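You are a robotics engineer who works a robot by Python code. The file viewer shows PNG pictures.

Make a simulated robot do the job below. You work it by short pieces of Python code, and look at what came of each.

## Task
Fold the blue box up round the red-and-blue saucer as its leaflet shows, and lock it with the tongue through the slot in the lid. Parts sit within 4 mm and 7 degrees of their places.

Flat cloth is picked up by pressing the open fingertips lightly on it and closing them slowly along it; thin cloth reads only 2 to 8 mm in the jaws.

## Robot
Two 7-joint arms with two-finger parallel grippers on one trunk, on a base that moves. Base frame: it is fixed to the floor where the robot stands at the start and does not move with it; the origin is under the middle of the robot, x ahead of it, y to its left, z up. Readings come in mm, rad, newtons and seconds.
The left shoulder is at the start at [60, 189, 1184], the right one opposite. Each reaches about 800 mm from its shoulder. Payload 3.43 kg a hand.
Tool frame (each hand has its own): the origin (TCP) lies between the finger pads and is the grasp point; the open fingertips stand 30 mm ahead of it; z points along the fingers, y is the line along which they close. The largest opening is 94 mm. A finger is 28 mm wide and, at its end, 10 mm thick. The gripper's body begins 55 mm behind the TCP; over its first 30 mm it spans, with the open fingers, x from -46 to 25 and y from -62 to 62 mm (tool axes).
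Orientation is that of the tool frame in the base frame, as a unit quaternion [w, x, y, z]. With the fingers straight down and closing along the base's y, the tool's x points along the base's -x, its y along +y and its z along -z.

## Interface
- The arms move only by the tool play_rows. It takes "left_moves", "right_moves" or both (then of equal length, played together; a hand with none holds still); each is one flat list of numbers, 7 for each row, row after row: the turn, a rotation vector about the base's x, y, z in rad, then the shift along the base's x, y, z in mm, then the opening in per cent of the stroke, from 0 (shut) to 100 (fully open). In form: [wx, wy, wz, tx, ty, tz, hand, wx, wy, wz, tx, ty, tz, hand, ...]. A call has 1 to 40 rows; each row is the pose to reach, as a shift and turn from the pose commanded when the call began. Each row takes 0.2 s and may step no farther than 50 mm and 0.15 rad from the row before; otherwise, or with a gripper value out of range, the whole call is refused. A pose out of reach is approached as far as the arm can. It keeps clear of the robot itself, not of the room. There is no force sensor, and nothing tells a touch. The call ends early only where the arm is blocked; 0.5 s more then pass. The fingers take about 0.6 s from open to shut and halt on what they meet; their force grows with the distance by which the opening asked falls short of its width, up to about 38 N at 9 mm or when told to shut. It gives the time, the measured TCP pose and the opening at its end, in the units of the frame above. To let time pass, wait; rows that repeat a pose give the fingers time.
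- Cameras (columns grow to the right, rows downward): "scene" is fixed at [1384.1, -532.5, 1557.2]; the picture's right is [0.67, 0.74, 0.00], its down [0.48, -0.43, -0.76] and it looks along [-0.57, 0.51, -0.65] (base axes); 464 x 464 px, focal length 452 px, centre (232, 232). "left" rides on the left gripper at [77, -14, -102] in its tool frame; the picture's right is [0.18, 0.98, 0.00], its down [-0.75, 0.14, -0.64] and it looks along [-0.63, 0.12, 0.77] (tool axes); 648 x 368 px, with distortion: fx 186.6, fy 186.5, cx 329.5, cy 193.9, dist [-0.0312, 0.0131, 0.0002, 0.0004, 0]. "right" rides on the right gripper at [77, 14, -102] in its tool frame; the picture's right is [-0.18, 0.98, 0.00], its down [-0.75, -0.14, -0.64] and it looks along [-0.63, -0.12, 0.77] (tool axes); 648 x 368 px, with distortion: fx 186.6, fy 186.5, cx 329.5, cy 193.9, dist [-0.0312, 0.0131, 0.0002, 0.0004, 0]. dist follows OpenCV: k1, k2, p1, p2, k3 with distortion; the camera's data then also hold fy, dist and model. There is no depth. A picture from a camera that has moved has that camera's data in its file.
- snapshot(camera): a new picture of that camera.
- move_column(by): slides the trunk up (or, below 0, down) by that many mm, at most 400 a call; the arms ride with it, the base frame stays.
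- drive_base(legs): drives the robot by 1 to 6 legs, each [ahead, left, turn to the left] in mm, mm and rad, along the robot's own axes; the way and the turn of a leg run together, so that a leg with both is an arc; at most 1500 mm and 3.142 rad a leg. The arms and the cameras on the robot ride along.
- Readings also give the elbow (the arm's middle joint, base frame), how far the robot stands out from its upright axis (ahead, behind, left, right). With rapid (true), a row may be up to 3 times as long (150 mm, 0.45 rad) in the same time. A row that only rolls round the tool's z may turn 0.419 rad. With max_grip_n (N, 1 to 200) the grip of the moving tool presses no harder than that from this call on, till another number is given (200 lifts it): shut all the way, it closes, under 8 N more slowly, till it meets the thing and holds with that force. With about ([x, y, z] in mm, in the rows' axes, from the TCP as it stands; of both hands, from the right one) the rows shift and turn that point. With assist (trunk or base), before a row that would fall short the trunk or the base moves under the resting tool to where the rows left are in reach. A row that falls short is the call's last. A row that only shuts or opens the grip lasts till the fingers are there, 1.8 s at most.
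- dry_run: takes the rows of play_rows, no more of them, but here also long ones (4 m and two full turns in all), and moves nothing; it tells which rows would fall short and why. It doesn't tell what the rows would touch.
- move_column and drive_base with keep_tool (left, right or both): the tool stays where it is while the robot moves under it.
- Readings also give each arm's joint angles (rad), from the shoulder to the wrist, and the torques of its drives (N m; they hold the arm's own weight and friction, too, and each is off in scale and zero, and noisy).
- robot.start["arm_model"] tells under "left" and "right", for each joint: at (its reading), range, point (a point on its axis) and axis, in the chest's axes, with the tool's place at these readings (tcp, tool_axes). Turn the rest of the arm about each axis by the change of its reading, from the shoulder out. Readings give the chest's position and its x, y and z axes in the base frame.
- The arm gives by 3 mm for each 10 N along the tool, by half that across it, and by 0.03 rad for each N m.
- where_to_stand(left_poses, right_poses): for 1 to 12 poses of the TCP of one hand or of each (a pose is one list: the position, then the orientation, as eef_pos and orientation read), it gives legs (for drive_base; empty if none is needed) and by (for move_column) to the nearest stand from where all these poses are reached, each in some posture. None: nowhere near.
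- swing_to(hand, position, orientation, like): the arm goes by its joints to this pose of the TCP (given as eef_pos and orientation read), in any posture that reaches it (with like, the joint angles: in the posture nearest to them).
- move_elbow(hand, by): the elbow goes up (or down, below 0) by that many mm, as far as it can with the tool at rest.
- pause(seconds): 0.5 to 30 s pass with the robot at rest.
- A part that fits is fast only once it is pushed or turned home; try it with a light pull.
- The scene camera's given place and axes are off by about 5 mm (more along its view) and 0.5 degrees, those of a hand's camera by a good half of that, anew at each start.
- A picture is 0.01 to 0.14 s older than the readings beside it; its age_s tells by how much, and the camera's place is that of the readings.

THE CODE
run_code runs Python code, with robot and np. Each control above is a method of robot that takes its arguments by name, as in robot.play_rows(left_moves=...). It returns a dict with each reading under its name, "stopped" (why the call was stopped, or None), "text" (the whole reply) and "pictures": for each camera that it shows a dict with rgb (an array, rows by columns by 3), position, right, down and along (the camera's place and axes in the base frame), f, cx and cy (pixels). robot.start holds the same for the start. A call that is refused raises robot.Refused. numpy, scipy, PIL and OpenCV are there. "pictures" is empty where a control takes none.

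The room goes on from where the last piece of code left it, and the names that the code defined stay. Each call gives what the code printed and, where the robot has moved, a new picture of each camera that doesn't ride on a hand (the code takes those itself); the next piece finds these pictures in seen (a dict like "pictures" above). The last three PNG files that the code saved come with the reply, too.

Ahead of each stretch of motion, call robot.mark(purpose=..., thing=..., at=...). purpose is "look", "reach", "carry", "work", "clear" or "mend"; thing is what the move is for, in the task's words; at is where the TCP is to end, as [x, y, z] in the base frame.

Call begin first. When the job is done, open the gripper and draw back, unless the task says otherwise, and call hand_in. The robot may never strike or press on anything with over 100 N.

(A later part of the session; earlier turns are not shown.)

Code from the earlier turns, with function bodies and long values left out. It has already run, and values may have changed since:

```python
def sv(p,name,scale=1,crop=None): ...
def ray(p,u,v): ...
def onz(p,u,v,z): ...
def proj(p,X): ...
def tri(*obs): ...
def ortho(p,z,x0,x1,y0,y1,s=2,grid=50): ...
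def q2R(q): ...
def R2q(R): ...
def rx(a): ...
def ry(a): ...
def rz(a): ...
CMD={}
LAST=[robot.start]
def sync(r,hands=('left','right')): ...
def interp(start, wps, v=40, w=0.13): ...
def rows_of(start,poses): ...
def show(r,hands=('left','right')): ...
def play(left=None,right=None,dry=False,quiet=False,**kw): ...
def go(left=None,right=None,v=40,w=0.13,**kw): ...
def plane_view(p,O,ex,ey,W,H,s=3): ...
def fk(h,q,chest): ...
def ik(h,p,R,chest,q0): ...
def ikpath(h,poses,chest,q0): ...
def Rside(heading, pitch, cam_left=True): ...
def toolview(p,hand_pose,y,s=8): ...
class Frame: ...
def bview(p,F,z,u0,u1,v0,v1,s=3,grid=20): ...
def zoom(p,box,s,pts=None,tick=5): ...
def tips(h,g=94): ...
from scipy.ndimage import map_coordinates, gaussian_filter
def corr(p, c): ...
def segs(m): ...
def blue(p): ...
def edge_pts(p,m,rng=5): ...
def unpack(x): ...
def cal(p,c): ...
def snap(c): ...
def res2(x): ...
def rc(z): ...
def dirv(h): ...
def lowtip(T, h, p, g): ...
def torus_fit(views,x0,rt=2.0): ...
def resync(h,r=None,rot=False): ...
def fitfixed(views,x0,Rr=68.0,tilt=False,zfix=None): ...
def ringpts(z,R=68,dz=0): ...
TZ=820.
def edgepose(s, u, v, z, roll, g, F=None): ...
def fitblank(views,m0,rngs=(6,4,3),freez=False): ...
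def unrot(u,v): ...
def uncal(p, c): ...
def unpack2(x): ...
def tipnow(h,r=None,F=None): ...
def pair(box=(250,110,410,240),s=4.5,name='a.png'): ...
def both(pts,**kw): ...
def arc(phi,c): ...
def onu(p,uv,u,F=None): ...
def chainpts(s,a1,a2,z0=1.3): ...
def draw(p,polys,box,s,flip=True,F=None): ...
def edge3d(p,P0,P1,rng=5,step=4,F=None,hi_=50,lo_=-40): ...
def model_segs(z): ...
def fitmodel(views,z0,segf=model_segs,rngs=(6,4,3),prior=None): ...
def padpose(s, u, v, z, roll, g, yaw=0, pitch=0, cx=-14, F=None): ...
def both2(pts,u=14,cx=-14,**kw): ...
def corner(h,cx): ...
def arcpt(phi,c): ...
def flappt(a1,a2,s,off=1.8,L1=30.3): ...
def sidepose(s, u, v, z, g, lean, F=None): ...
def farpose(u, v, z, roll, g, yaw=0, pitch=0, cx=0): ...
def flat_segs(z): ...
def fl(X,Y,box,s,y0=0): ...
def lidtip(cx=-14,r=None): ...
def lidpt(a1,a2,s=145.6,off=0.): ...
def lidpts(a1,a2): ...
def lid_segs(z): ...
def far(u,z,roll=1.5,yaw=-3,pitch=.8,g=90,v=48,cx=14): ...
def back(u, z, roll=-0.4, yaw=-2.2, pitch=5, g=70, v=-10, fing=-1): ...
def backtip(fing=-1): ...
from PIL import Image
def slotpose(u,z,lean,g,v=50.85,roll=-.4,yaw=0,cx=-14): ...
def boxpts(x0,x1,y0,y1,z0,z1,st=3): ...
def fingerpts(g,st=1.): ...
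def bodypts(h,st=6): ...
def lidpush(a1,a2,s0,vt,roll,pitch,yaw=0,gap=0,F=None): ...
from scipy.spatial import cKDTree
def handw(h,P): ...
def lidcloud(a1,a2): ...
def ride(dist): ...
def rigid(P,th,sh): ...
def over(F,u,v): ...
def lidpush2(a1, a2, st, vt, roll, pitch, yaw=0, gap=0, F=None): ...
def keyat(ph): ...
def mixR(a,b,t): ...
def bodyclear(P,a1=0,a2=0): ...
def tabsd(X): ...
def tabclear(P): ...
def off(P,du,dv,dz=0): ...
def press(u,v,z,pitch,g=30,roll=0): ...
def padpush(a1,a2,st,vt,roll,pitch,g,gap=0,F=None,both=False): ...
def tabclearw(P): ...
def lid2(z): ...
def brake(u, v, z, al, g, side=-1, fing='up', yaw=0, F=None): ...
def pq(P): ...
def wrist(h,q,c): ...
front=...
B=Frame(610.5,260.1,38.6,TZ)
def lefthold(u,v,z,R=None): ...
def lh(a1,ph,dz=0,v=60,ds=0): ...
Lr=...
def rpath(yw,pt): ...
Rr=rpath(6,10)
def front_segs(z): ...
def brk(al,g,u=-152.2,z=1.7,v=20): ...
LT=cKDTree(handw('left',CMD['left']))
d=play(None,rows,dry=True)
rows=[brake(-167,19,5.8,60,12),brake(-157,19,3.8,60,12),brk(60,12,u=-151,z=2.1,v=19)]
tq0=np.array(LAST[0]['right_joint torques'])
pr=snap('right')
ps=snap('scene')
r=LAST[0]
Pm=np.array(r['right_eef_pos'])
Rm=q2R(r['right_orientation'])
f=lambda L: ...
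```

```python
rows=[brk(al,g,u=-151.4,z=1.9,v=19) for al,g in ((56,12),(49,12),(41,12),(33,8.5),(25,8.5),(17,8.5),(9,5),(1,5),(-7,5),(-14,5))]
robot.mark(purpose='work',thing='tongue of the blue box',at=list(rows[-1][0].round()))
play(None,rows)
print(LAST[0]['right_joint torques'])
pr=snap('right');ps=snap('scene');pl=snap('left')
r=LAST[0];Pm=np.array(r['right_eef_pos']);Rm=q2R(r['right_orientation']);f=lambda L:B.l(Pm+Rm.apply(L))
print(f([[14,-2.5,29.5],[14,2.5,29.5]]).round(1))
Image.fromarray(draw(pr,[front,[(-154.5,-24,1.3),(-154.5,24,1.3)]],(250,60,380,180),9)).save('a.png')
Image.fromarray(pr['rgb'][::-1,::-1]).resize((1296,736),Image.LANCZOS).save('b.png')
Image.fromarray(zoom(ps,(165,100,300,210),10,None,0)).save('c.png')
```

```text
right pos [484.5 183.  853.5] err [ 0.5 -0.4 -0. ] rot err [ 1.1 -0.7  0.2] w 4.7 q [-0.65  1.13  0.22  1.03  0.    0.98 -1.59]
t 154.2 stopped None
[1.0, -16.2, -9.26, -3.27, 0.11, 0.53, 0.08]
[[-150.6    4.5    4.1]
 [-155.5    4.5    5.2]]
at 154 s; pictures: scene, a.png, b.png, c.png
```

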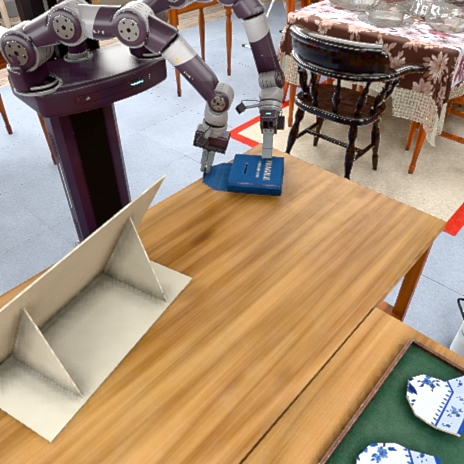

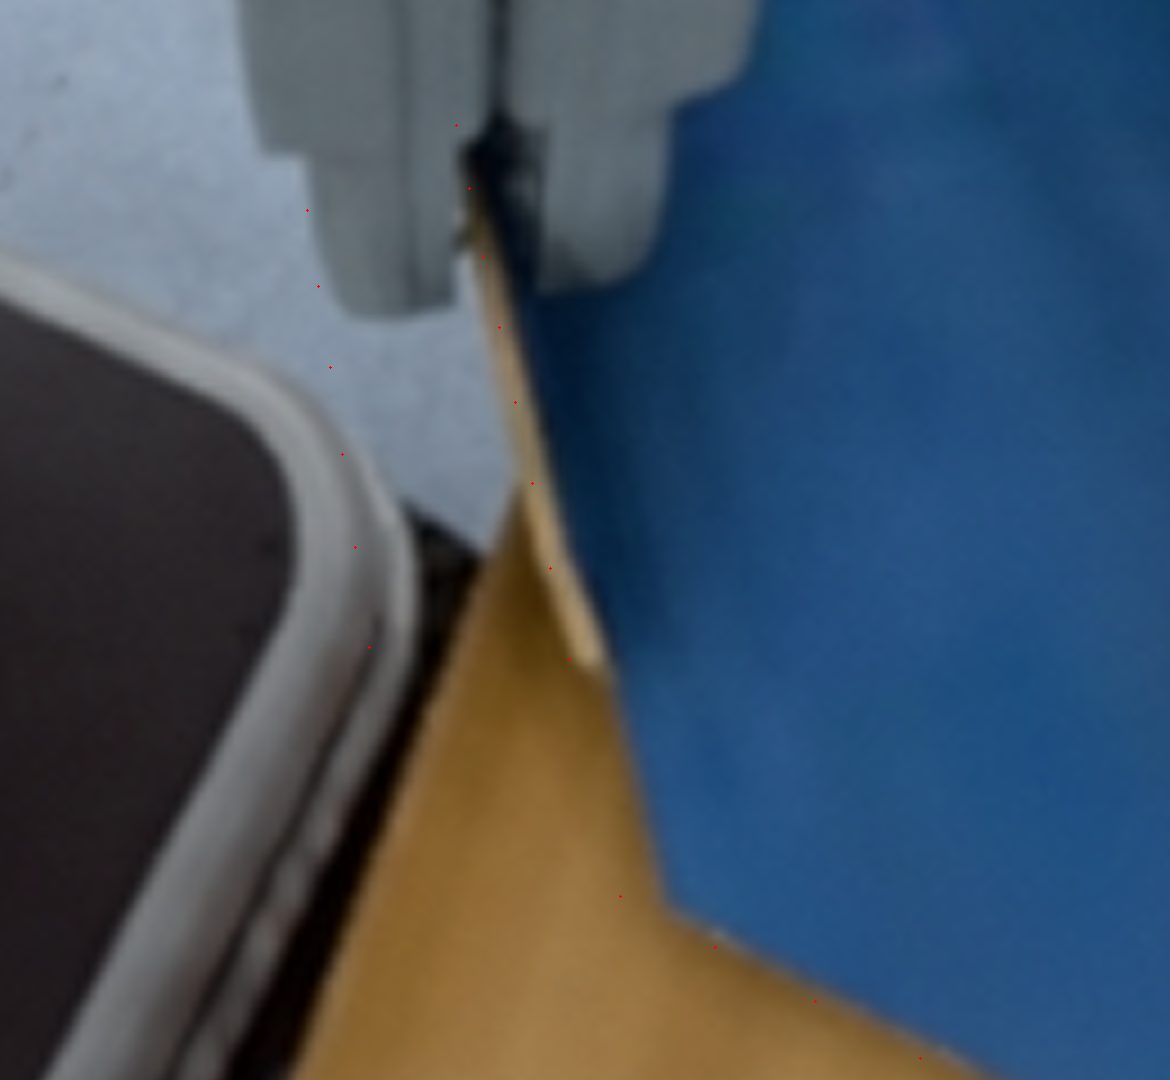

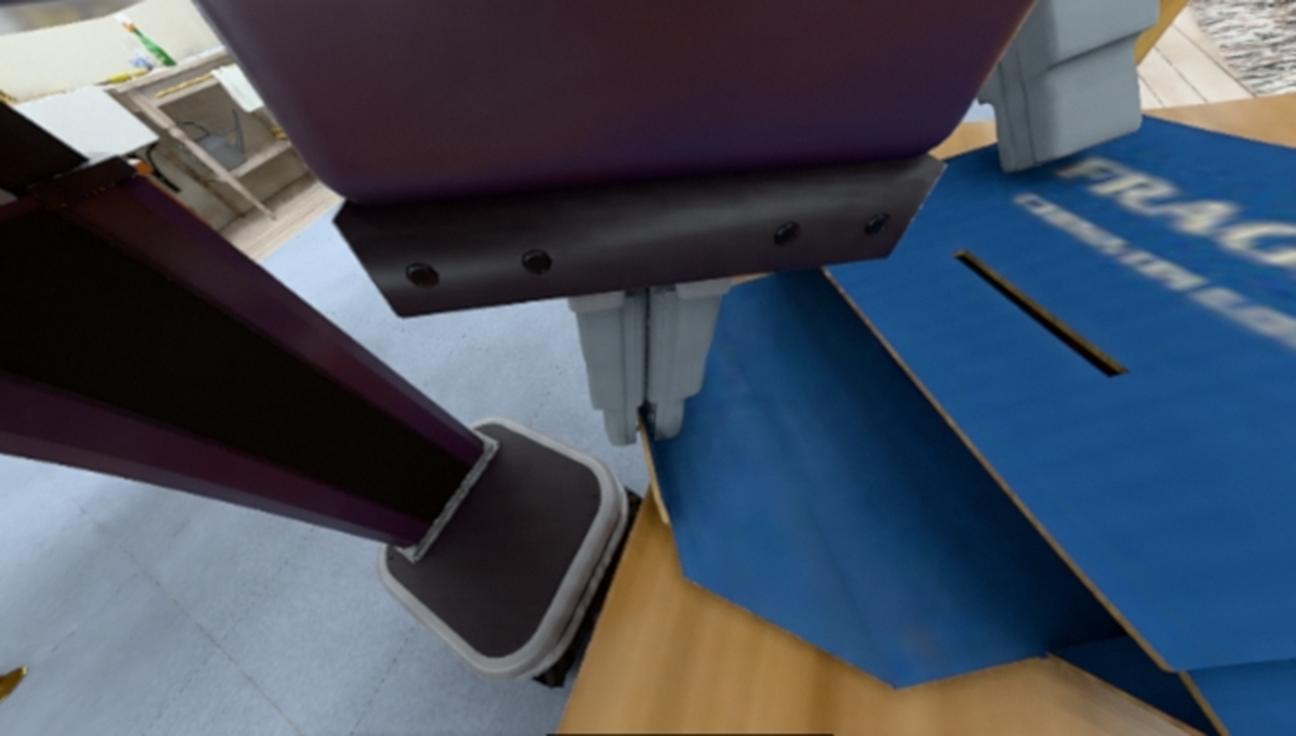

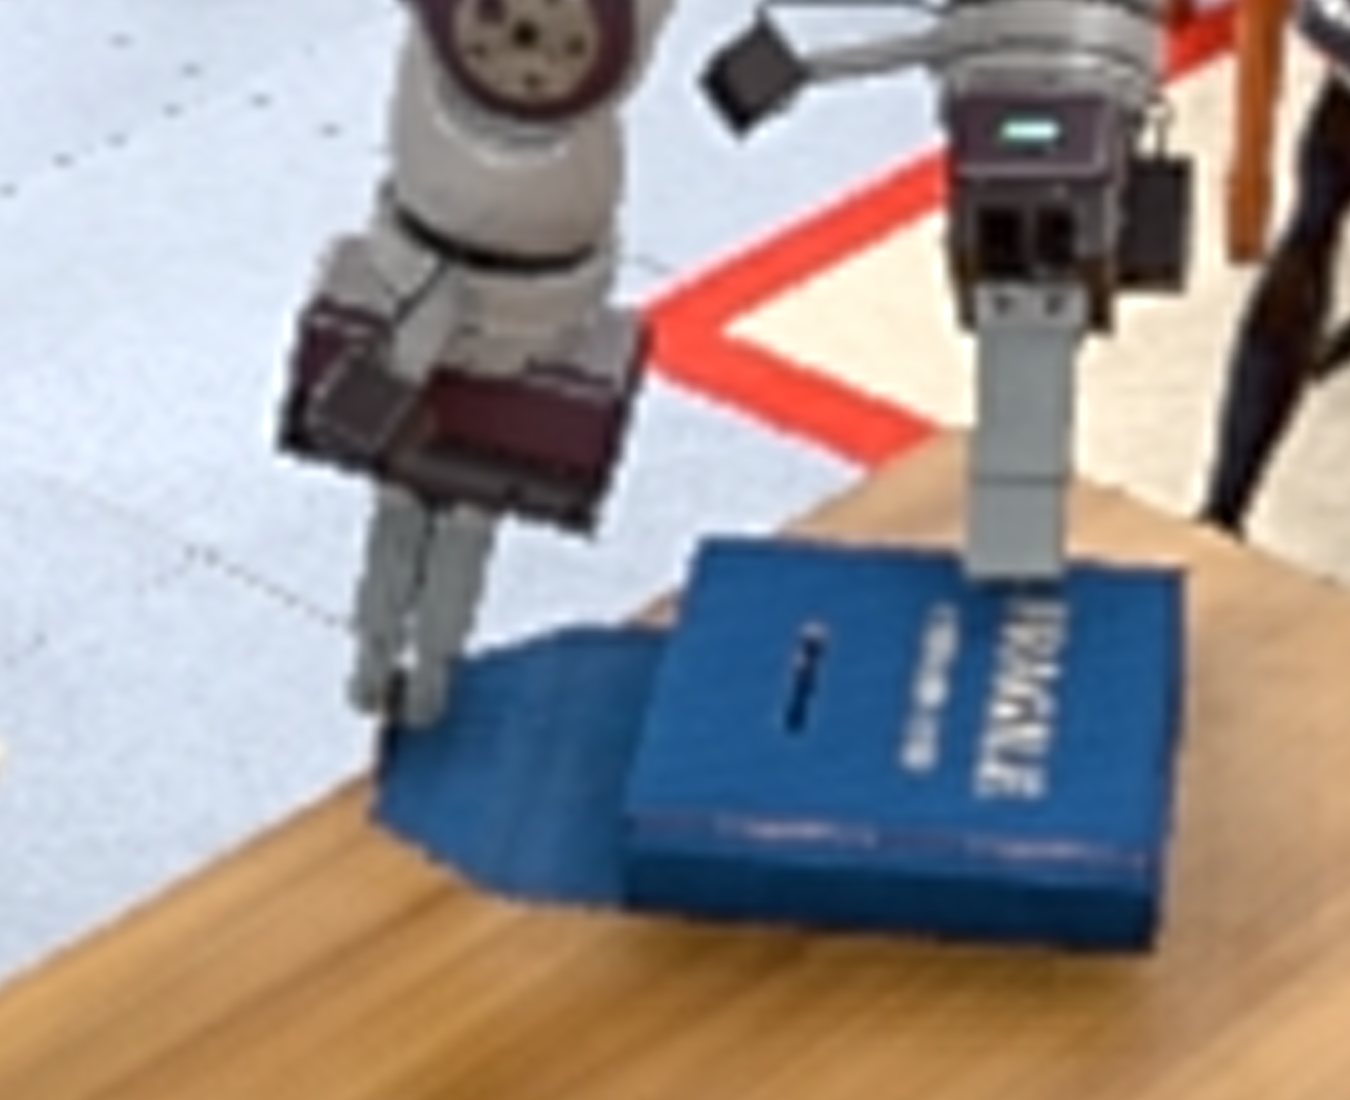

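```python
P=brk(-10,28,u=-139,z=2.0,v=19)
play(None,[brk(-12,17,u=-145,z=2.2,v=19),P])
pr=snap('right');ps=snap('scene');pl=snap('left')
def tong(th,u0=-154.5):
    c,s=np.cos(np.radians(th)),np.sin(np.radians(th));z0=.6
    return [(u0,-24,z0),(u0-7*c,-24,z0+7*s),(u0-15.1*c,-19.5,z0+15.1*s),(u0-15.1*c,19.5,z0+15.1*s)]
def fr_segs(z):
    Q=[(-154.5,-26,1.),(-154.5,-40,1.)],[(-154.5,-40,1.),(-109.6,-74.7,1.)],[(-109.6,-74.7,1.),(-78,-74.7,1.)],[(-154.5,40,1.),(-109.6,74.7,1.)],[(-109.6,74.7,1.),(-78,74.7,1.)]
    return np.array(Q,float)
z=fitmodel([pr,ps],[612.5,261.5,38.6],fr_segs);F=Frame(*z,TZ)
Image.fromarray(draw(pr,[front[:4],front[6:],tong(45),tong(90)],(250,60,380,180),9,F=F)).save('a.png')
Image.fromarray(zoom(ps,(185,150,235,195),20,None,0)).save('c.png')
print(F.l(pr['position']))
```

```text
right pos [483.7 182.5 856.4] err [ 0.5 -0.3  1.2] rot err [ 1.  -1.   0.2] w 28.1 q [-0.65  1.06  0.27  1.11  0.    0.85 -1.59]
t 155.2 stopped None
fit [614.7 264.6  39.9] [16, 23] 0.17 [ 0.1  0.8  0.  -0.1 -0.8 -0.4]
[-156.258  -55.756  138.866]
at 155 s; pictures: scene, a.png, c.png
```

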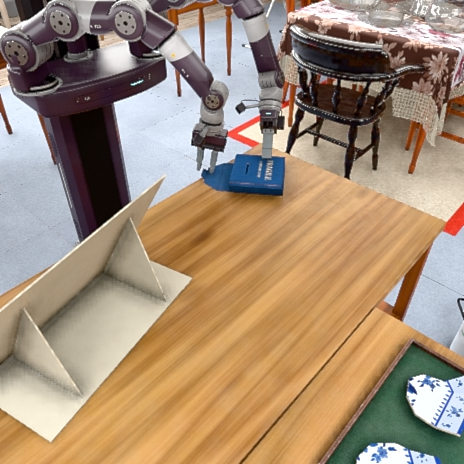

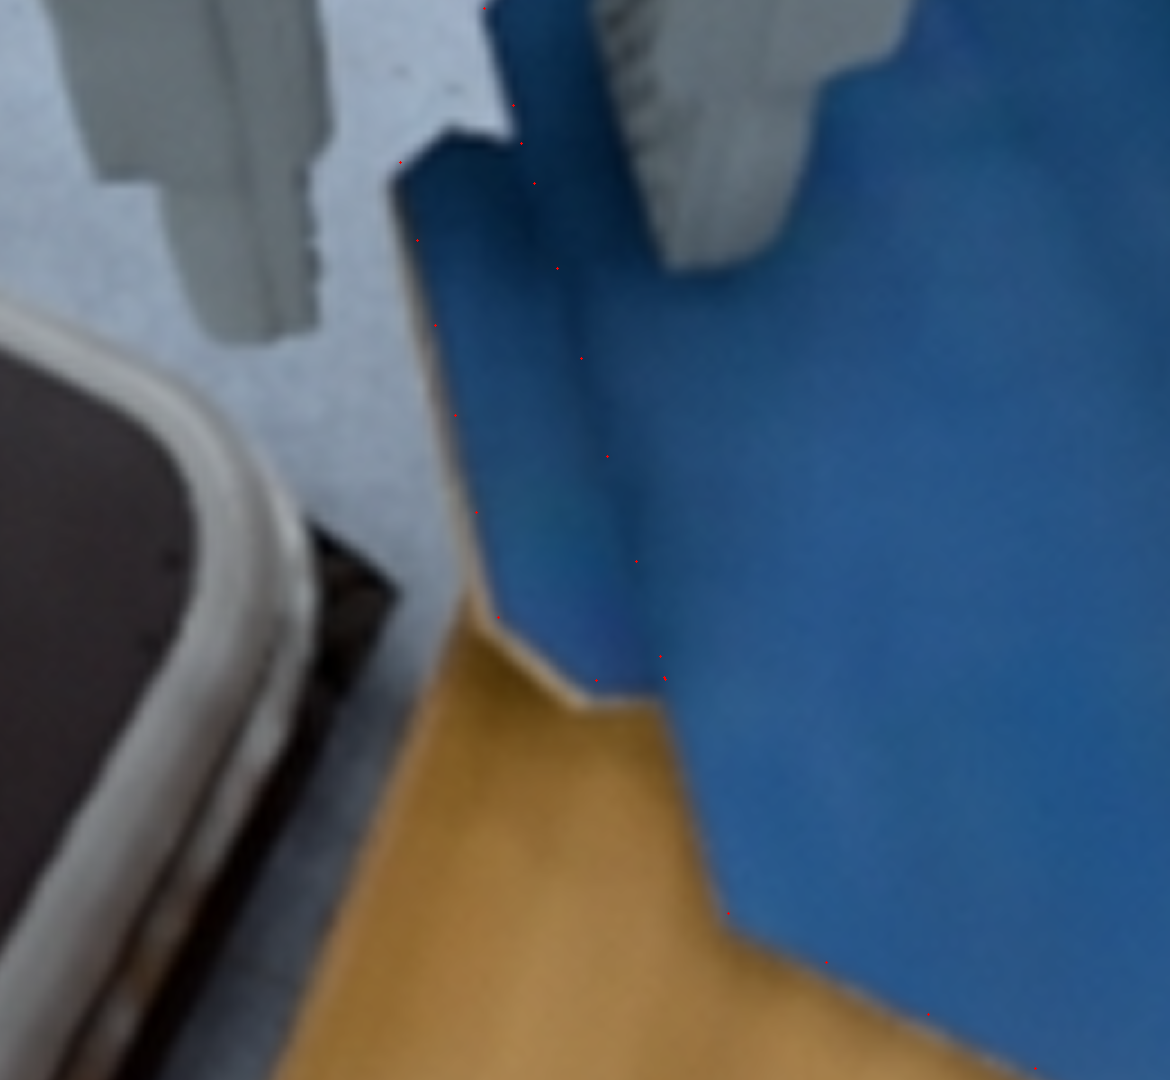

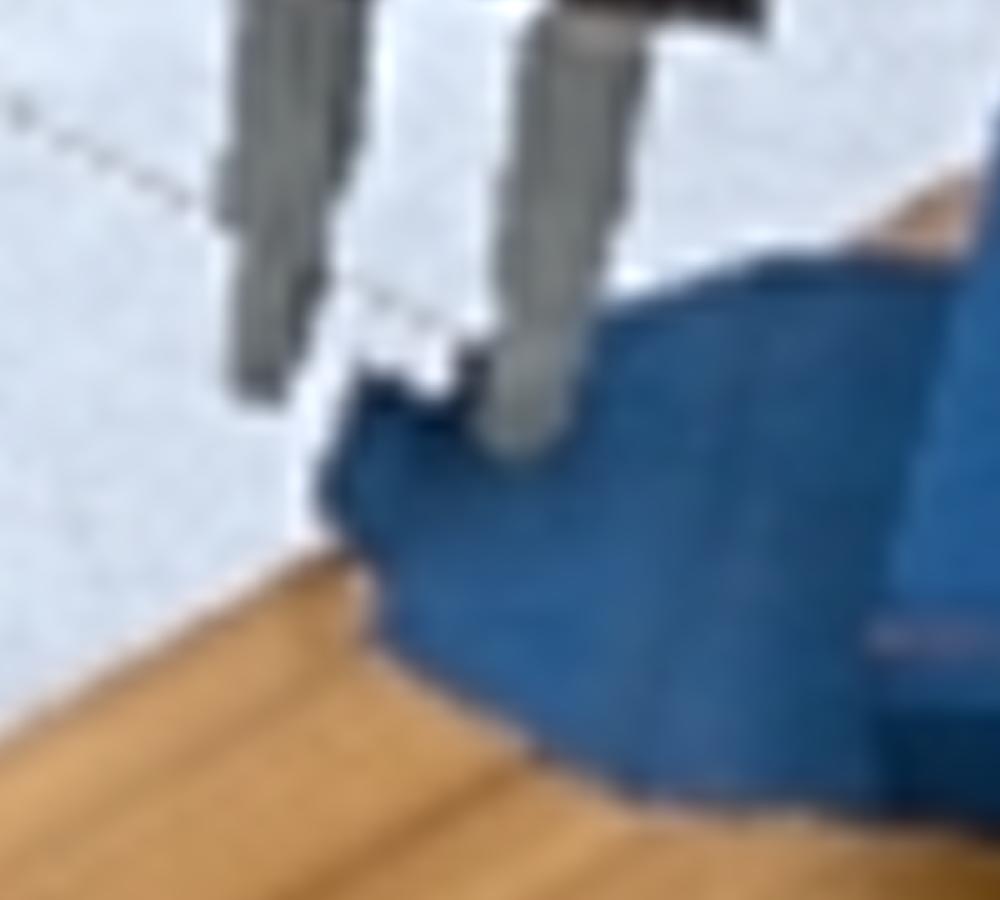

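```python
resync('right',rot=True)
o=F.w(-.5,0,0);B=Frame(o[0],o[1],39.7,TZ);V_=B.R.apply([0,1,0]);U_=B.R.apply([1,0,0])
P,R,g=CMD['right'];print(B.l(P+R.apply([[0,-14,29.5],[0,14,29.5]])).round(1))
def sweep(th,r=10.6,al=-6,g=24,v=14):
    c,s=np.cos(np.radians(th)),np.sin(np.radians(th))
    if th<=90-al:
        u,z=-154.5-15.1*c-.75*s,.6+15.1*s-.75*c;d=15.1-r
        u-=d*np.sin(np.radians(-al));z-=d*np.cos(np.radians(al))
    else: u,z=-154.5-r*c-.75*s,.6+r*s-.75*c
    return brake(u,v,z,al,g,fing='low')
rows=[off(sweep(43,al=-7),-1.5,1,1),sweep(46),sweep(62),sweep(80),sweep(97),sweep(114),sweep(130),sweep(142)]
print([round(B.l(handw('right',P))[:,2].min(),1) for P in rows])
robot.mark(purpose='work',thing='tongue of the blue box',at=list(rows[-1][0].round()))
play(None,rows)
print(LAST[0]['right_joint torques'])
pr=snap('right');ps=snap('scene')
z=fitmodel([pr,ps],[614.3,264.3,39.7],fr_segs);F=Frame(*z,TZ)
Image.fromarray(draw(pr,[front[:4],front[6:],tong(142)],(250,60,380,180),9,F=F)).save('a.png')
Image.fromarray(zoom(ps,(185,150,235,195),20,None,0)).save('c.png')
```

```text
[[-143.4   20.5    5.1]
 [-171.    20.9    9.3]]
[np.float64(2.7), np.float64(2.9), np.float64(5.6), np.float64(7.3), np.float64(7.7), np.float64(7.0), np.float64(5.6), np.float64(4.2)]
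right pos [503.5 189.  857.2] err [-0.7 -2.   1.4] rot err [-0.   0.4 -0.1] w 24.4 q [-0.64  1.1   0.24  1.04 -0.    0.87 -1.61]
t 157.1 stopped None
[0.4, -17.18, -9.8, -3.81, 0.11, -0.33, 0.15]
fit [617.3 264.6  40.1] [23, 23] 0.18 [-0.2  0.5 -0.   0.2 -0.5 -1.1]
at 157 s; pictures: scene, a.png, c.png
```

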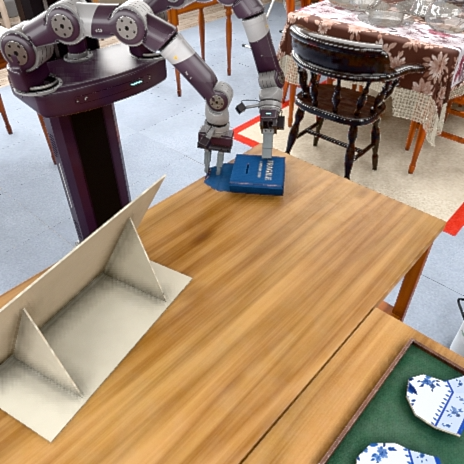

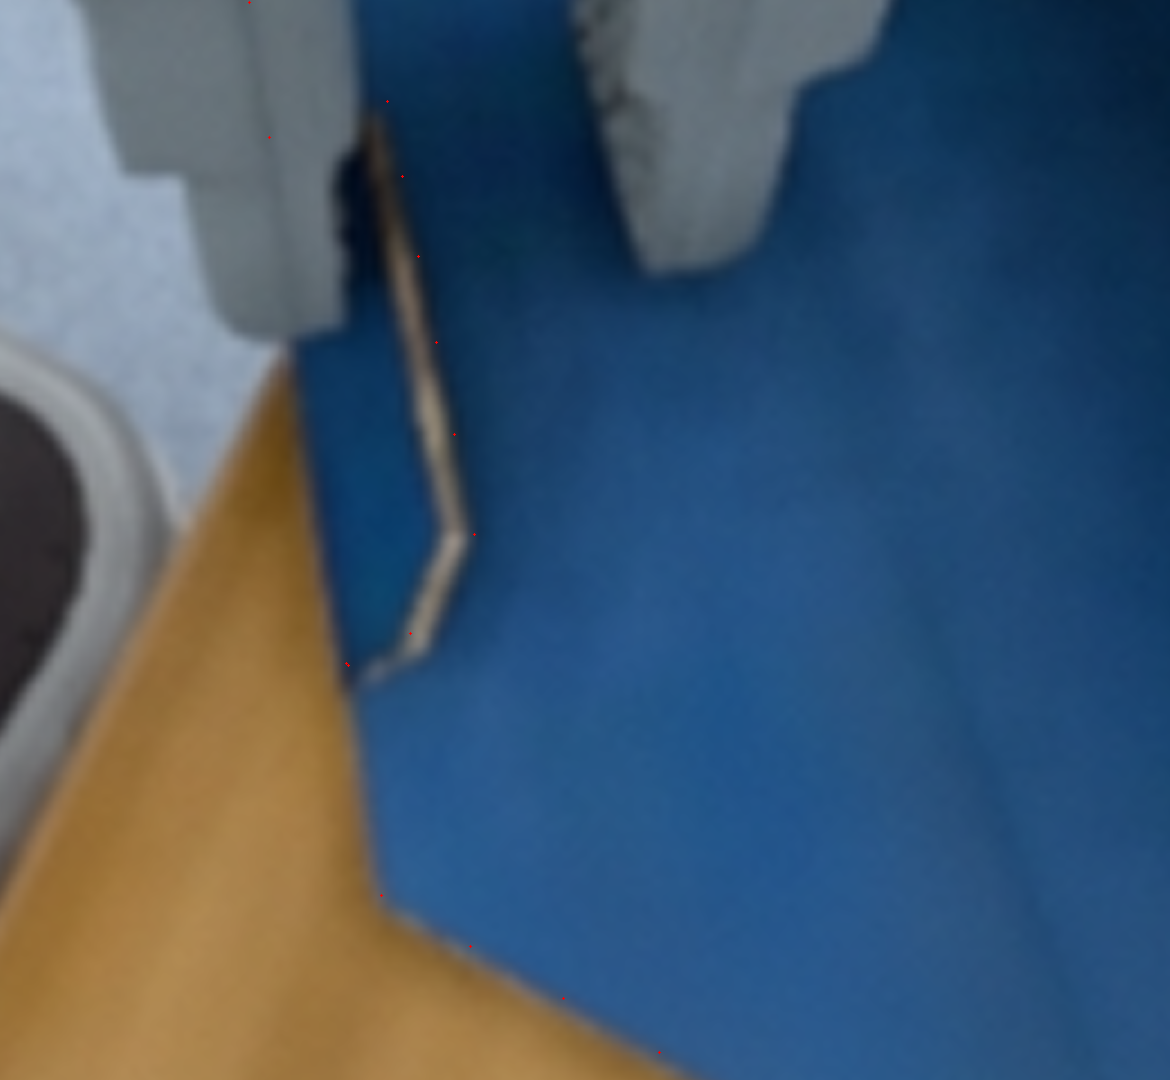

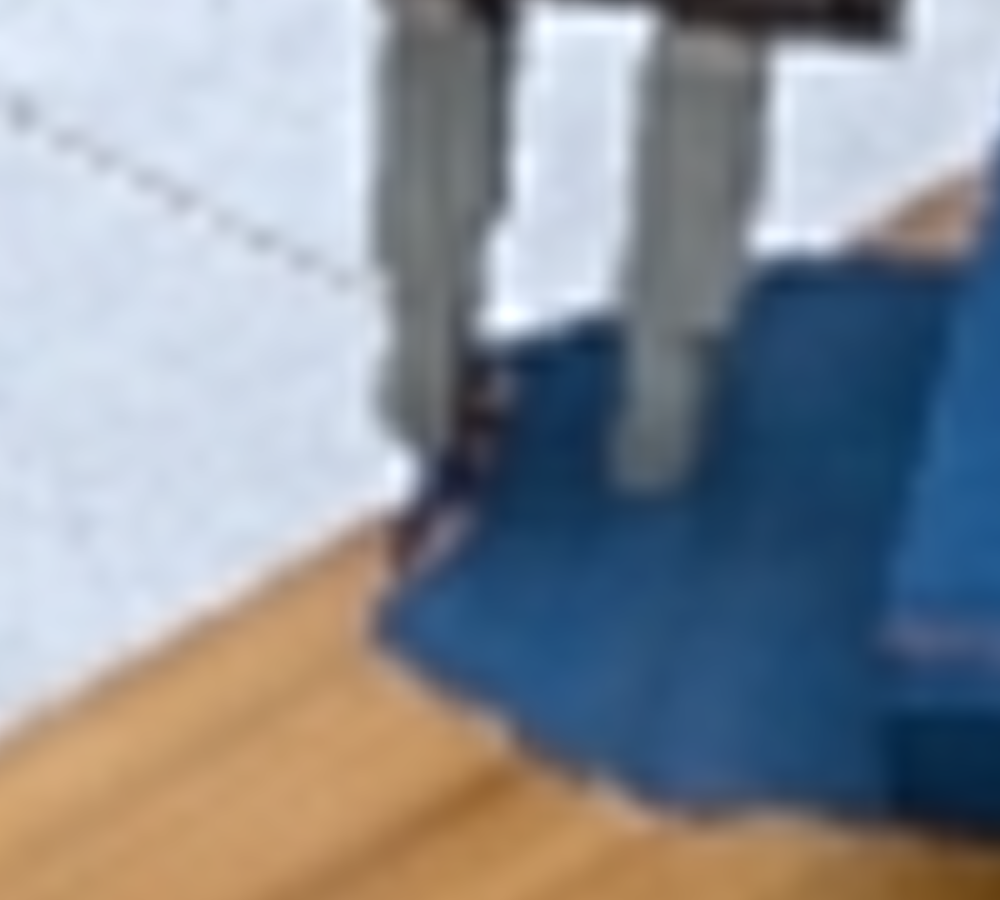

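```python
def tanline(p,F,ths=np.arange(20,181,1.)):
    # score of the tan cut edge of the tongue's tip for each bend angle, relative to the shoulder line found in the same picture
    rgb=p['rgb'].astype(float);T=rgb[...,0]-rgb[...,2]
    vs=np.linspace(-18,-3,12)
    def prof(X): 
        uv=proj(p,F.w(X));return map_coordinates(T,[uv[:,1],uv[:,0]],order=1).mean()
    us=np.arange(-160,-149,.1);sh=np.array([prof(np.array([(u,v,1.0) for v in np.linspace(-38,-29,8)])) for u in us])
    mid=(sh[:10].mean()+sh[-10:].mean())/2;u0=us[np.argmax(sh<mid)]
    sc=[prof(np.array([(u0-15.1*np.cos(np.radians(t)),v,.6+15.1*np.sin(np.radians(t))) for v in vs])) for t in ths]
    return u0,ths,np.array(sc)
u0,ths,sc=tanline(pr,F);k=ths>100;print(u0,ths[k][np.argmax(sc[k])])
B=F;V_=B.R.apply([0,1,0]);U_=B.R.apply([1,0,0])
P=CMD['right']
play(None,[off(P,2.2,0,-1.8),off(P,4,0,-4.0)])
pr=snap('right');u0,ths,sc=tanline(pr,F);k=ths>100;print(u0,ths[k][np.argmax(sc[k])],LAST[0]['right_joint torques'])
Image.fromarray(draw(pr,[front[:4],front[6:],tong(150,u0)],(250,60,380,180),9,F=F)).save('a.png')
```

```text
-154.7000000000003 136.0
right pos [506.3 189.6 854.8] err [-0.9 -4.   3. ] rot err [-0.   0.4 -0.1] w 23.9 q [-0.64  1.12  0.23  1.02  0.    0.87 -1.61]
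t 157.8 stopped None
-156.10000000000022 158.0 [1.49, -14.71, -9.52, -4.35, -0.08, -1.15, 0.06]
at 158 s; pictures: scene, a.png
```

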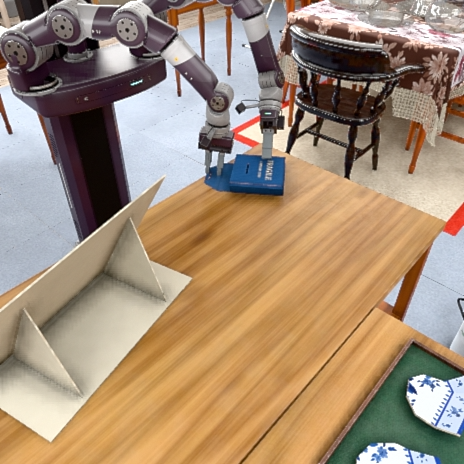

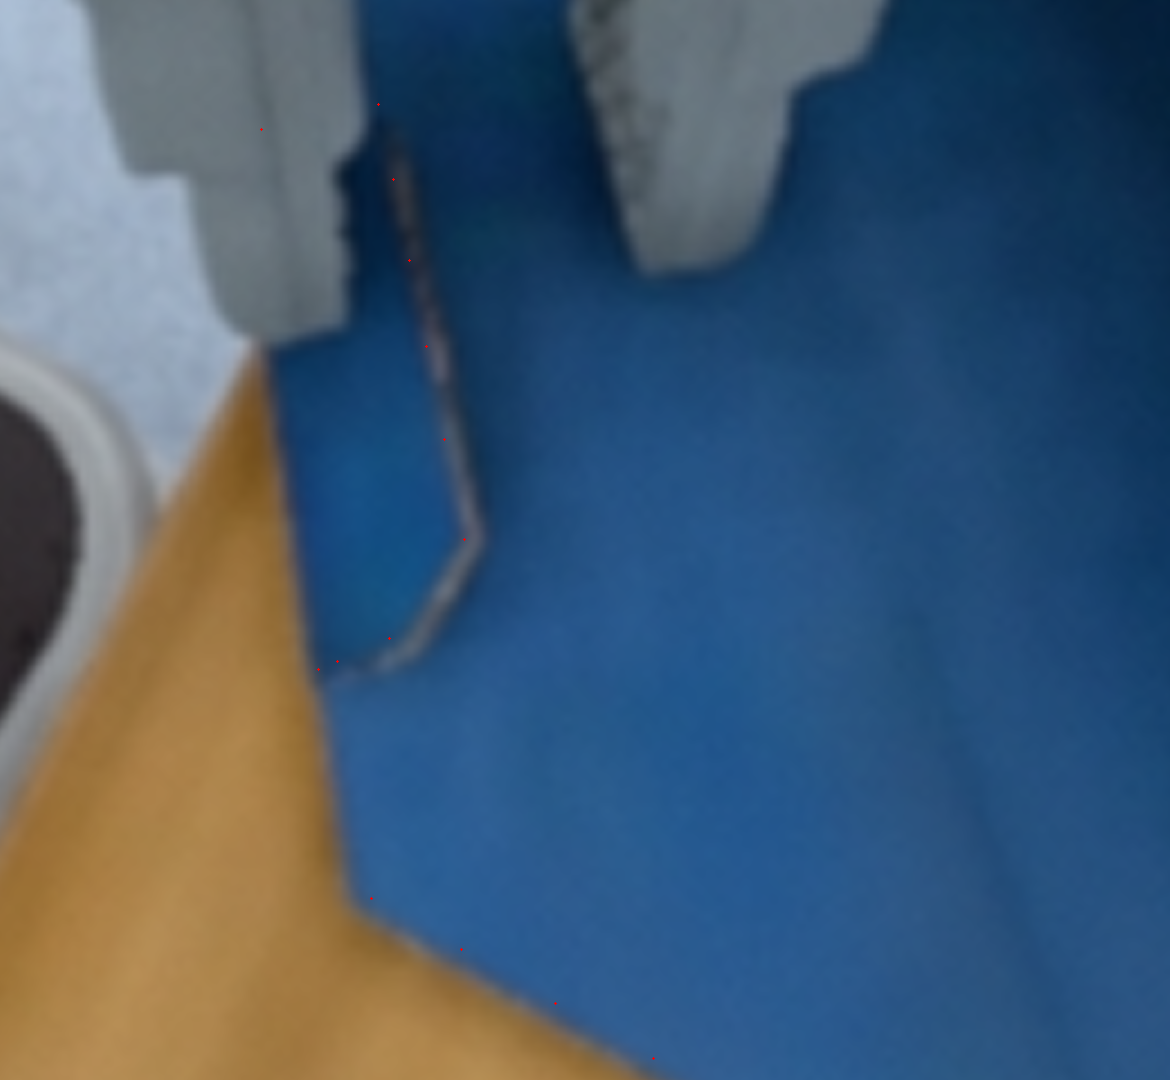

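```python
robot.mark(purpose='clear',thing='tongue of the blue box',at=list(sweep(50)[0].round()))
play(None,[sweep(128),sweep(100),sweep(70),off(sweep(50),-1,0,4)])
pr=snap('right');ps=snap('scene');pl=snap('left')
z=fitmodel([pr,ps],[617.3,264.6,40.1],fr_segs);F=Frame(*z,TZ)
u0,ths,sc=tanline(pr,F);print(u0,[(t,round(s)) for t,s in zip(ths[::6],sc[::6])])
Image.fromarray(draw(pr,[front[:4],front[6:],tong(90,u0)],(230,60,360,180),9,F=F)).save('a.png')
Image.fromarray(draw(pl,[lidpts(90,90),chainpts(1,90,90)],(170,0,480,220),4.5,F=F)).save('b.png')
Image.fromarray(draw(ps,[lidpts(90,90),chainpts(-1,90,90),front],(175,125,300,210),11,flip=False,F=F)).save('c.png')
print(F.l(pr['position']))
```

```text
right pos [493.8 174.9 858.3] err [ 1.2 -3.  -1. ] rot err [0.2 0.1 0.1] w 23.9 q [-0.63  1.02  0.29  1.14 -0.    0.8  -1.62]
t 158.9 stopped None
fit [615.9 265.3  40.4] [23, 23] 0.14 [-0.1  0.5 -0.3  0.1 -0.5 -0.5]
-154.8000000000003 [(np.float64(20.0), -15), (np.float64(26.0), -14), (np.float64(32.0), -12), (np.float64(38.0), -9), (np.float64(44.0), -4), (np.float64(50.0), 3), (np.float64(56.0), 9), (np.float64(62.0), 16), (np.float64(68.0), 24), (np.float64(74.0), 40), (np.float64(80.0), 40), (np.float64(86.0), -23), (np.float64(92.0), -52), (np.float64(98.0), -55), (np.float64(104.0), -60), (np.float64(110.0), -63), (np.float64(116.0), -65), (np.float64(122.0), -66), (np.float64(128.0), -67), (np.float64(134.0), -68), (np.float64(140.0), -69), (np.float64(146.0), -71), (np.float64(152.0), -73), (np.float64(158.0), -75), (np.float64(164.0), -77), (np.float64(170.0), -79), (np.float64(176.0), -80)]
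[-156.231  -65.196  140.617]
at 159 s; pictures: scene, a.png, b.png, c.png
```

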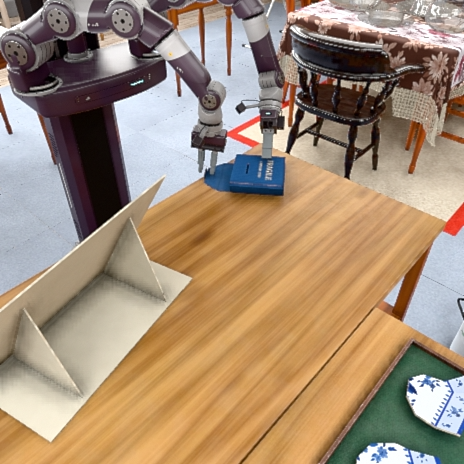

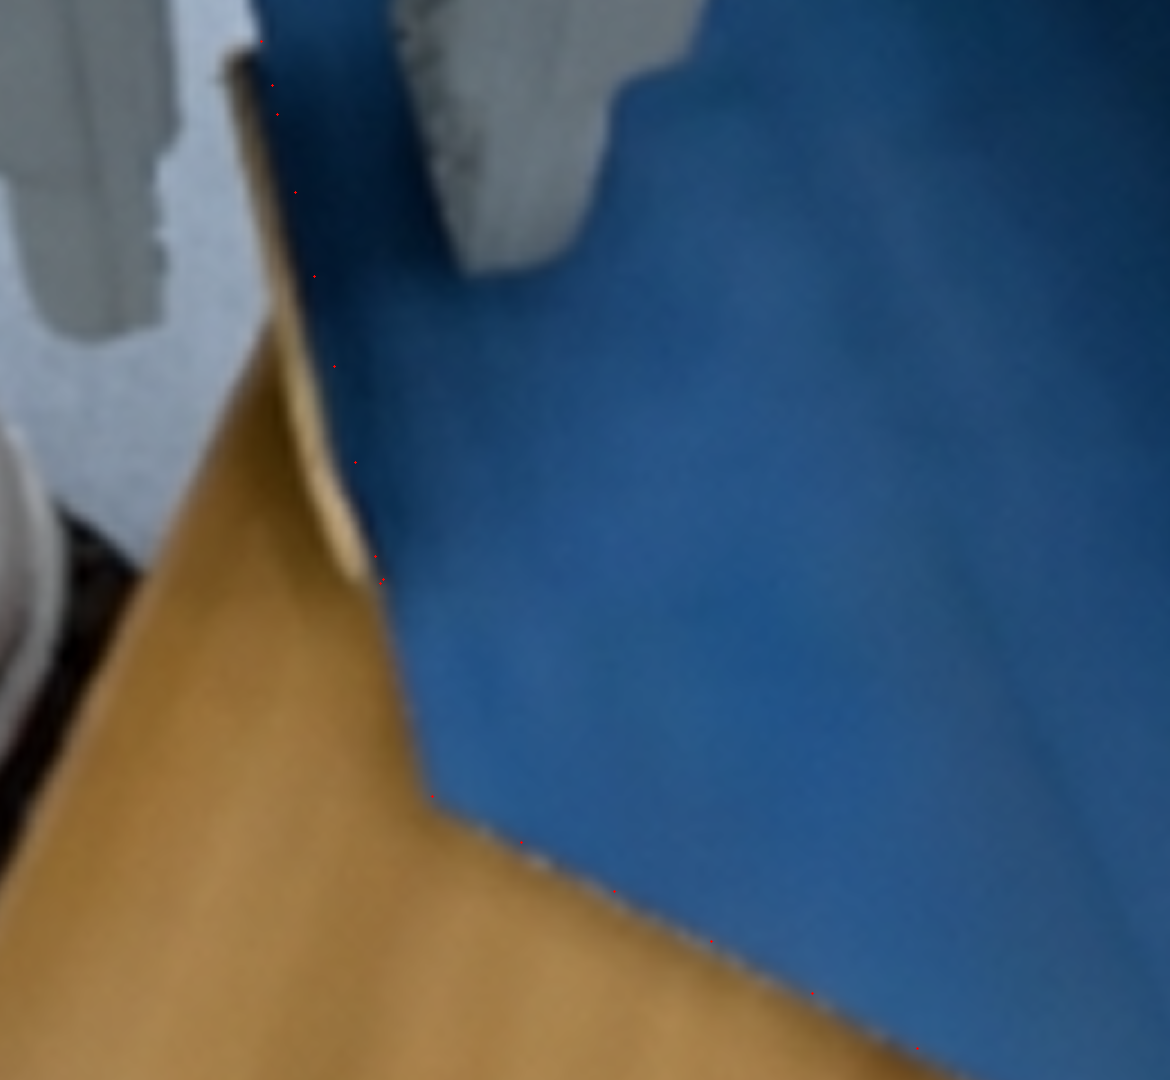

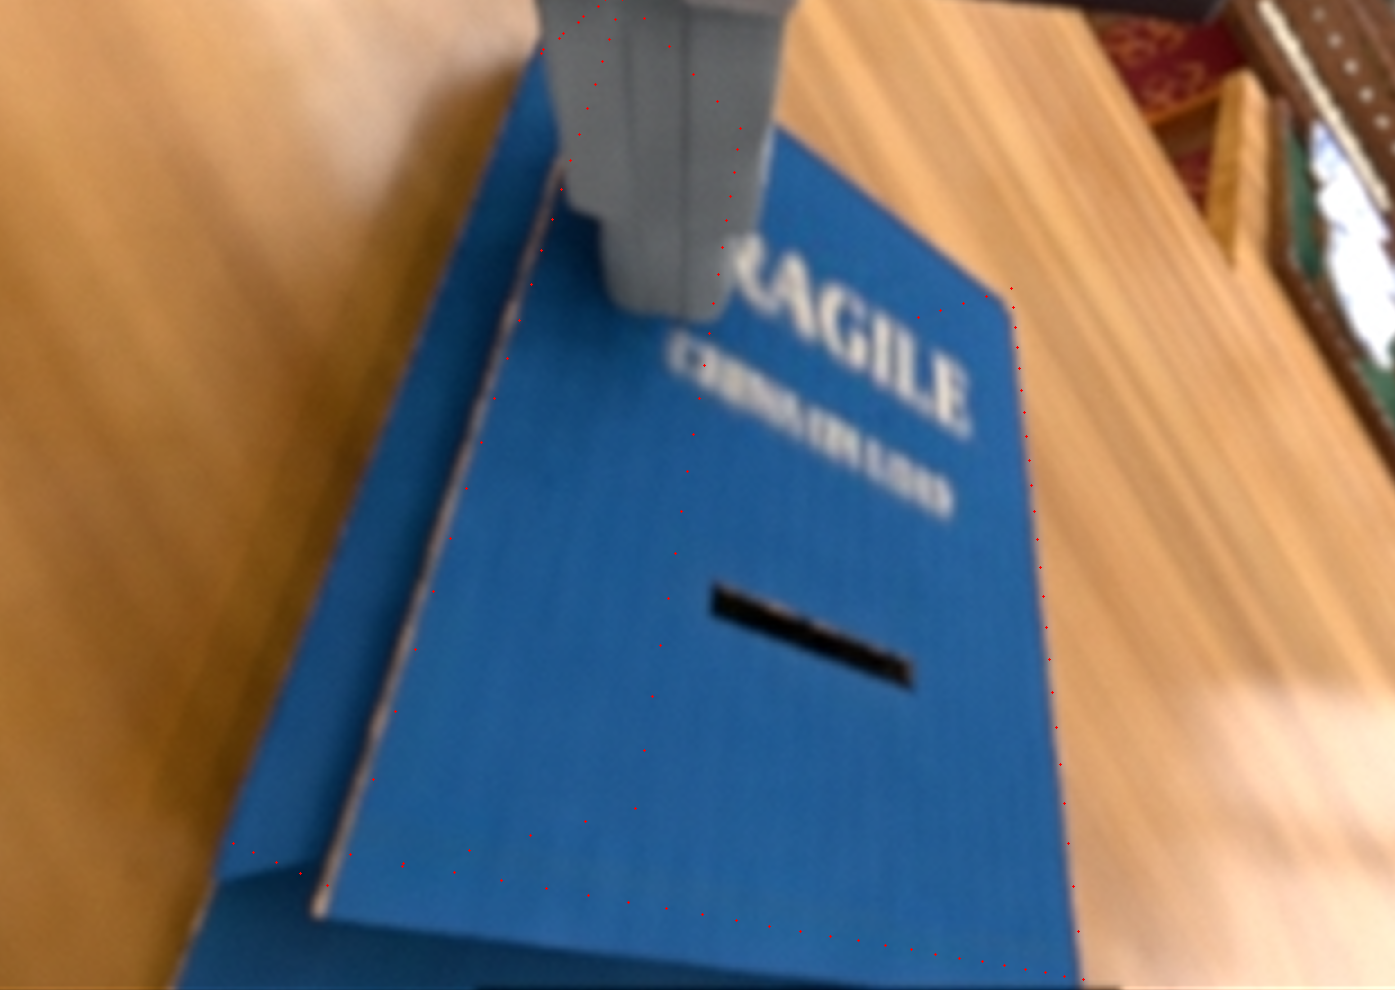

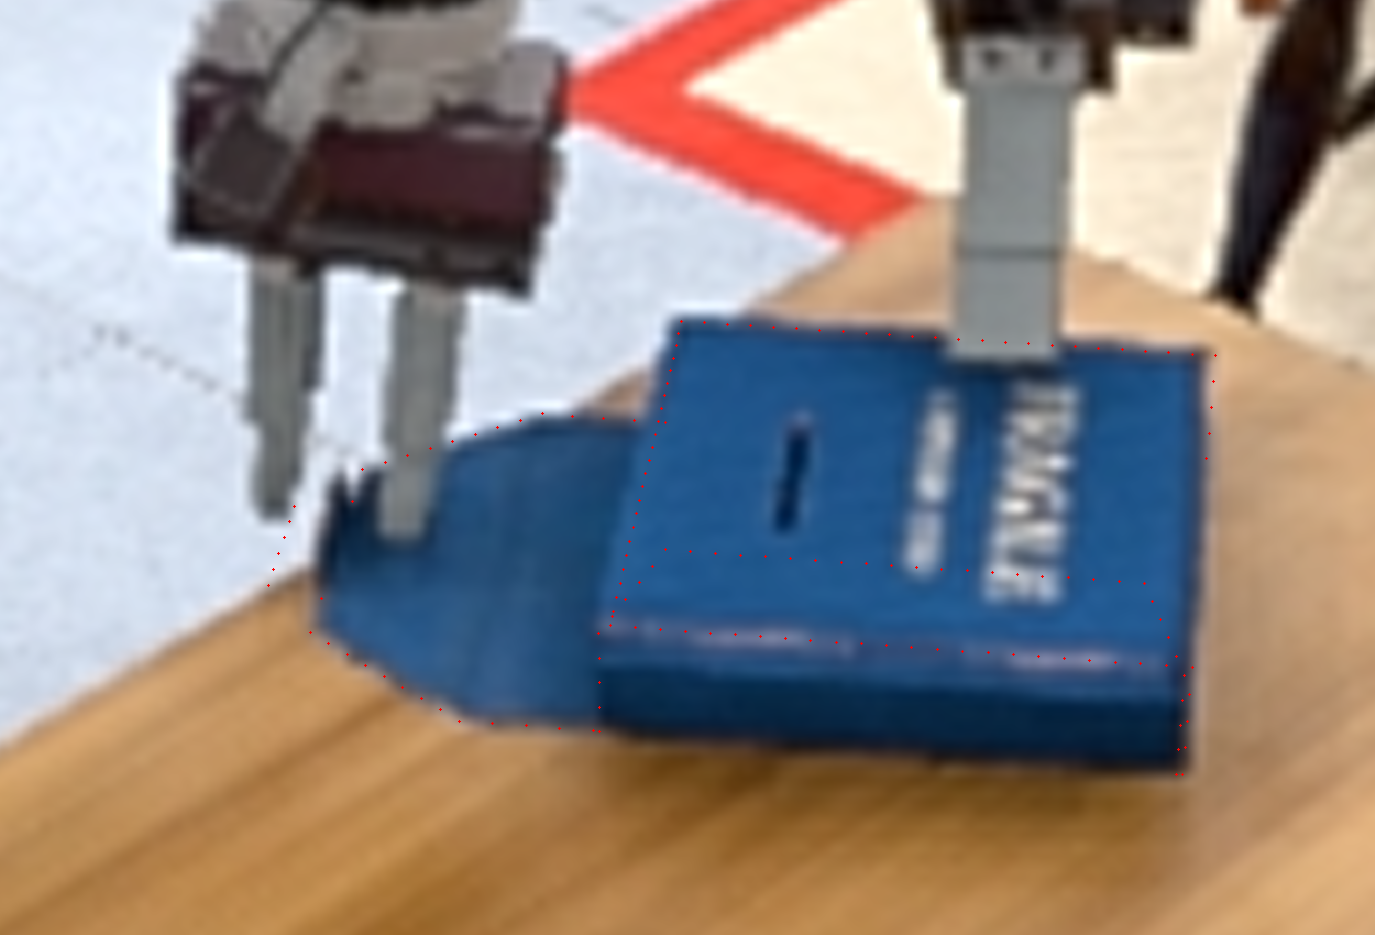

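```python
B=F;V_=B.R.apply([0,1,0]);U_=B.R.apply([1,0,0])
rows=[off(sweep(84,11),.7,0,.5),off(sweep(108,11.3,-6),.8,0,0),off(sweep(132,11.5,-4),1,0,-.6),off(sweep(155,11.5,-2,21),.8,0,-1.4),off(sweep(175,11.5,-1,21),.3,0,-2.0)]
print([B.l(P[0]+P[1].apply([0,P[2]/2,29.5])).round(1) for P in rows])
robot.mark(purpose='work',thing='tongue of the blue box',at=list(rows[-1][0].round()))
play(None,rows)
pr=snap('right');print(LAST[0]['right_joint torques'])
r=LAST[0];print(B.l(np.array(r['right_eef_pos'])+q2R(r['right_orientation']).apply([0,10.5,29.5])))
Image.fromarray(draw(pr,[front[:4],front[6:],tong(175)],(250,60,380,180),9)).save('a.png')
```

```text
[array([-156.6,   14. ,   12. ]), array([-150.9,   14. ,   11.6]), array([-146.4,   14. ,    9. ]), array([-143.6,   14. ,    4.7]), array([-142.8,   14. ,    0.3])]
right pos [504.9 188.9 851.7] err [-1.5 -1.7  2. ] rot err [-0.   0.3 -0.2] w 21.4 q [-0.64  1.04  0.3   1.12  0.    0.71 -1.63]
t 160.2 stopped None
[0.48, -12.35, -7.48, -2.76, 0.01, -0.47, 0.13]
[-145.162   13.818    2.431]
at 160 s; pictures: scene, a.png
```

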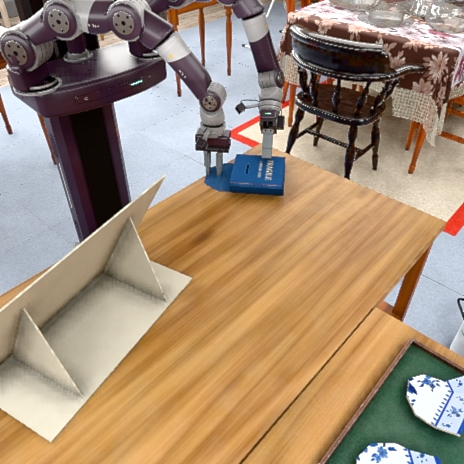

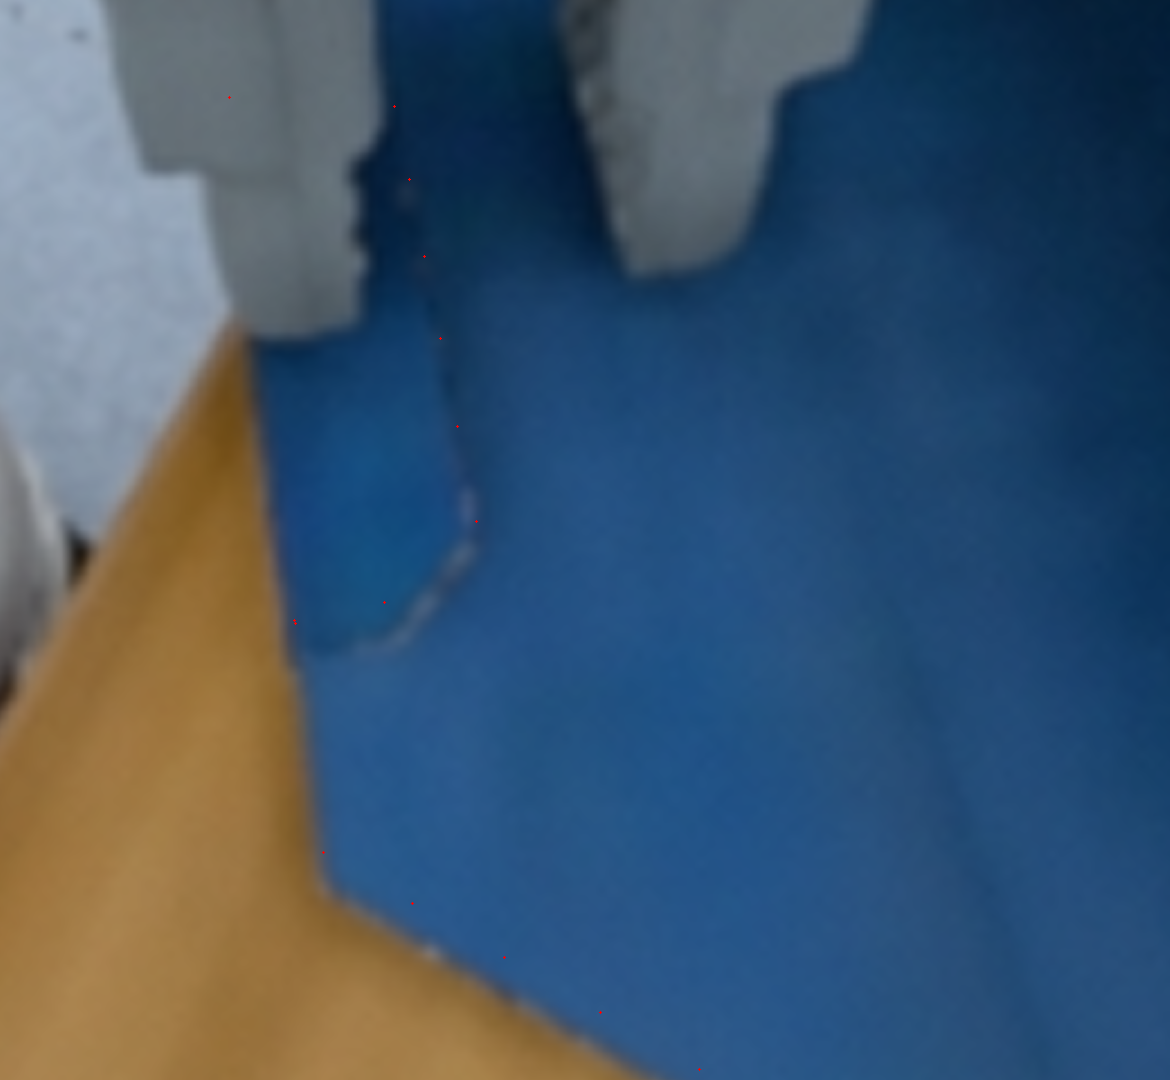

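```python
robot.mark(purpose='clear',thing='tongue of the blue box',at=list(off(sweep(70),-1,-4,16)[0].round()))
play(None,[sweep(140,11.5,-2,21),sweep(105,11.5,-2,21),off(sweep(75,11.5,-1,21),-1,-1,3),off(sweep(75,11.5,1,21),-2,-5,16)])
pr=snap('right');ps=snap('scene')
z=fitmodel([pr,ps],[616.5,264.6,40.4],fr_segs);F=Frame(*z,TZ)
u0,ths,sc=tanline(pr,F);print(u0,[(int(t),round(s)) for t,s in zip(ths[44:90:3],sc[44:90:3])],F.l(pr['position']))
Image.fromarray(draw(pr,[front[:4],front[6:],tong(90,u0)],(230,60,360,180),9,F=F)).save('a.png')
```

```text
right pos [492.9 171.5 875.2] err [-2.  -2.8 -1.9] rot err [ 0.1 -0.1 -0.2] w 21.2 q [-0.63  0.87  0.36  1.28  0.    0.6  -1.64]
t 161.4 stopped None
fit [616.1 264.4  40.2] [23, 23] 0.21 [ 0.   1.  -0.2 -0.  -1.  -0.7]
-155.20000000000027 [(64, 44), (67, 48), (70, 52), (73, 51), (76, 44), (79, 32), (82, 31), (85, 37), (88, 31), (91, 3), (94, -31), (97, -55), (100, -65), (103, -69), (106, -71), (109, -73)] [-172.557  -67.187  157.077]
at 161 s; pictures: scene, a.png
```

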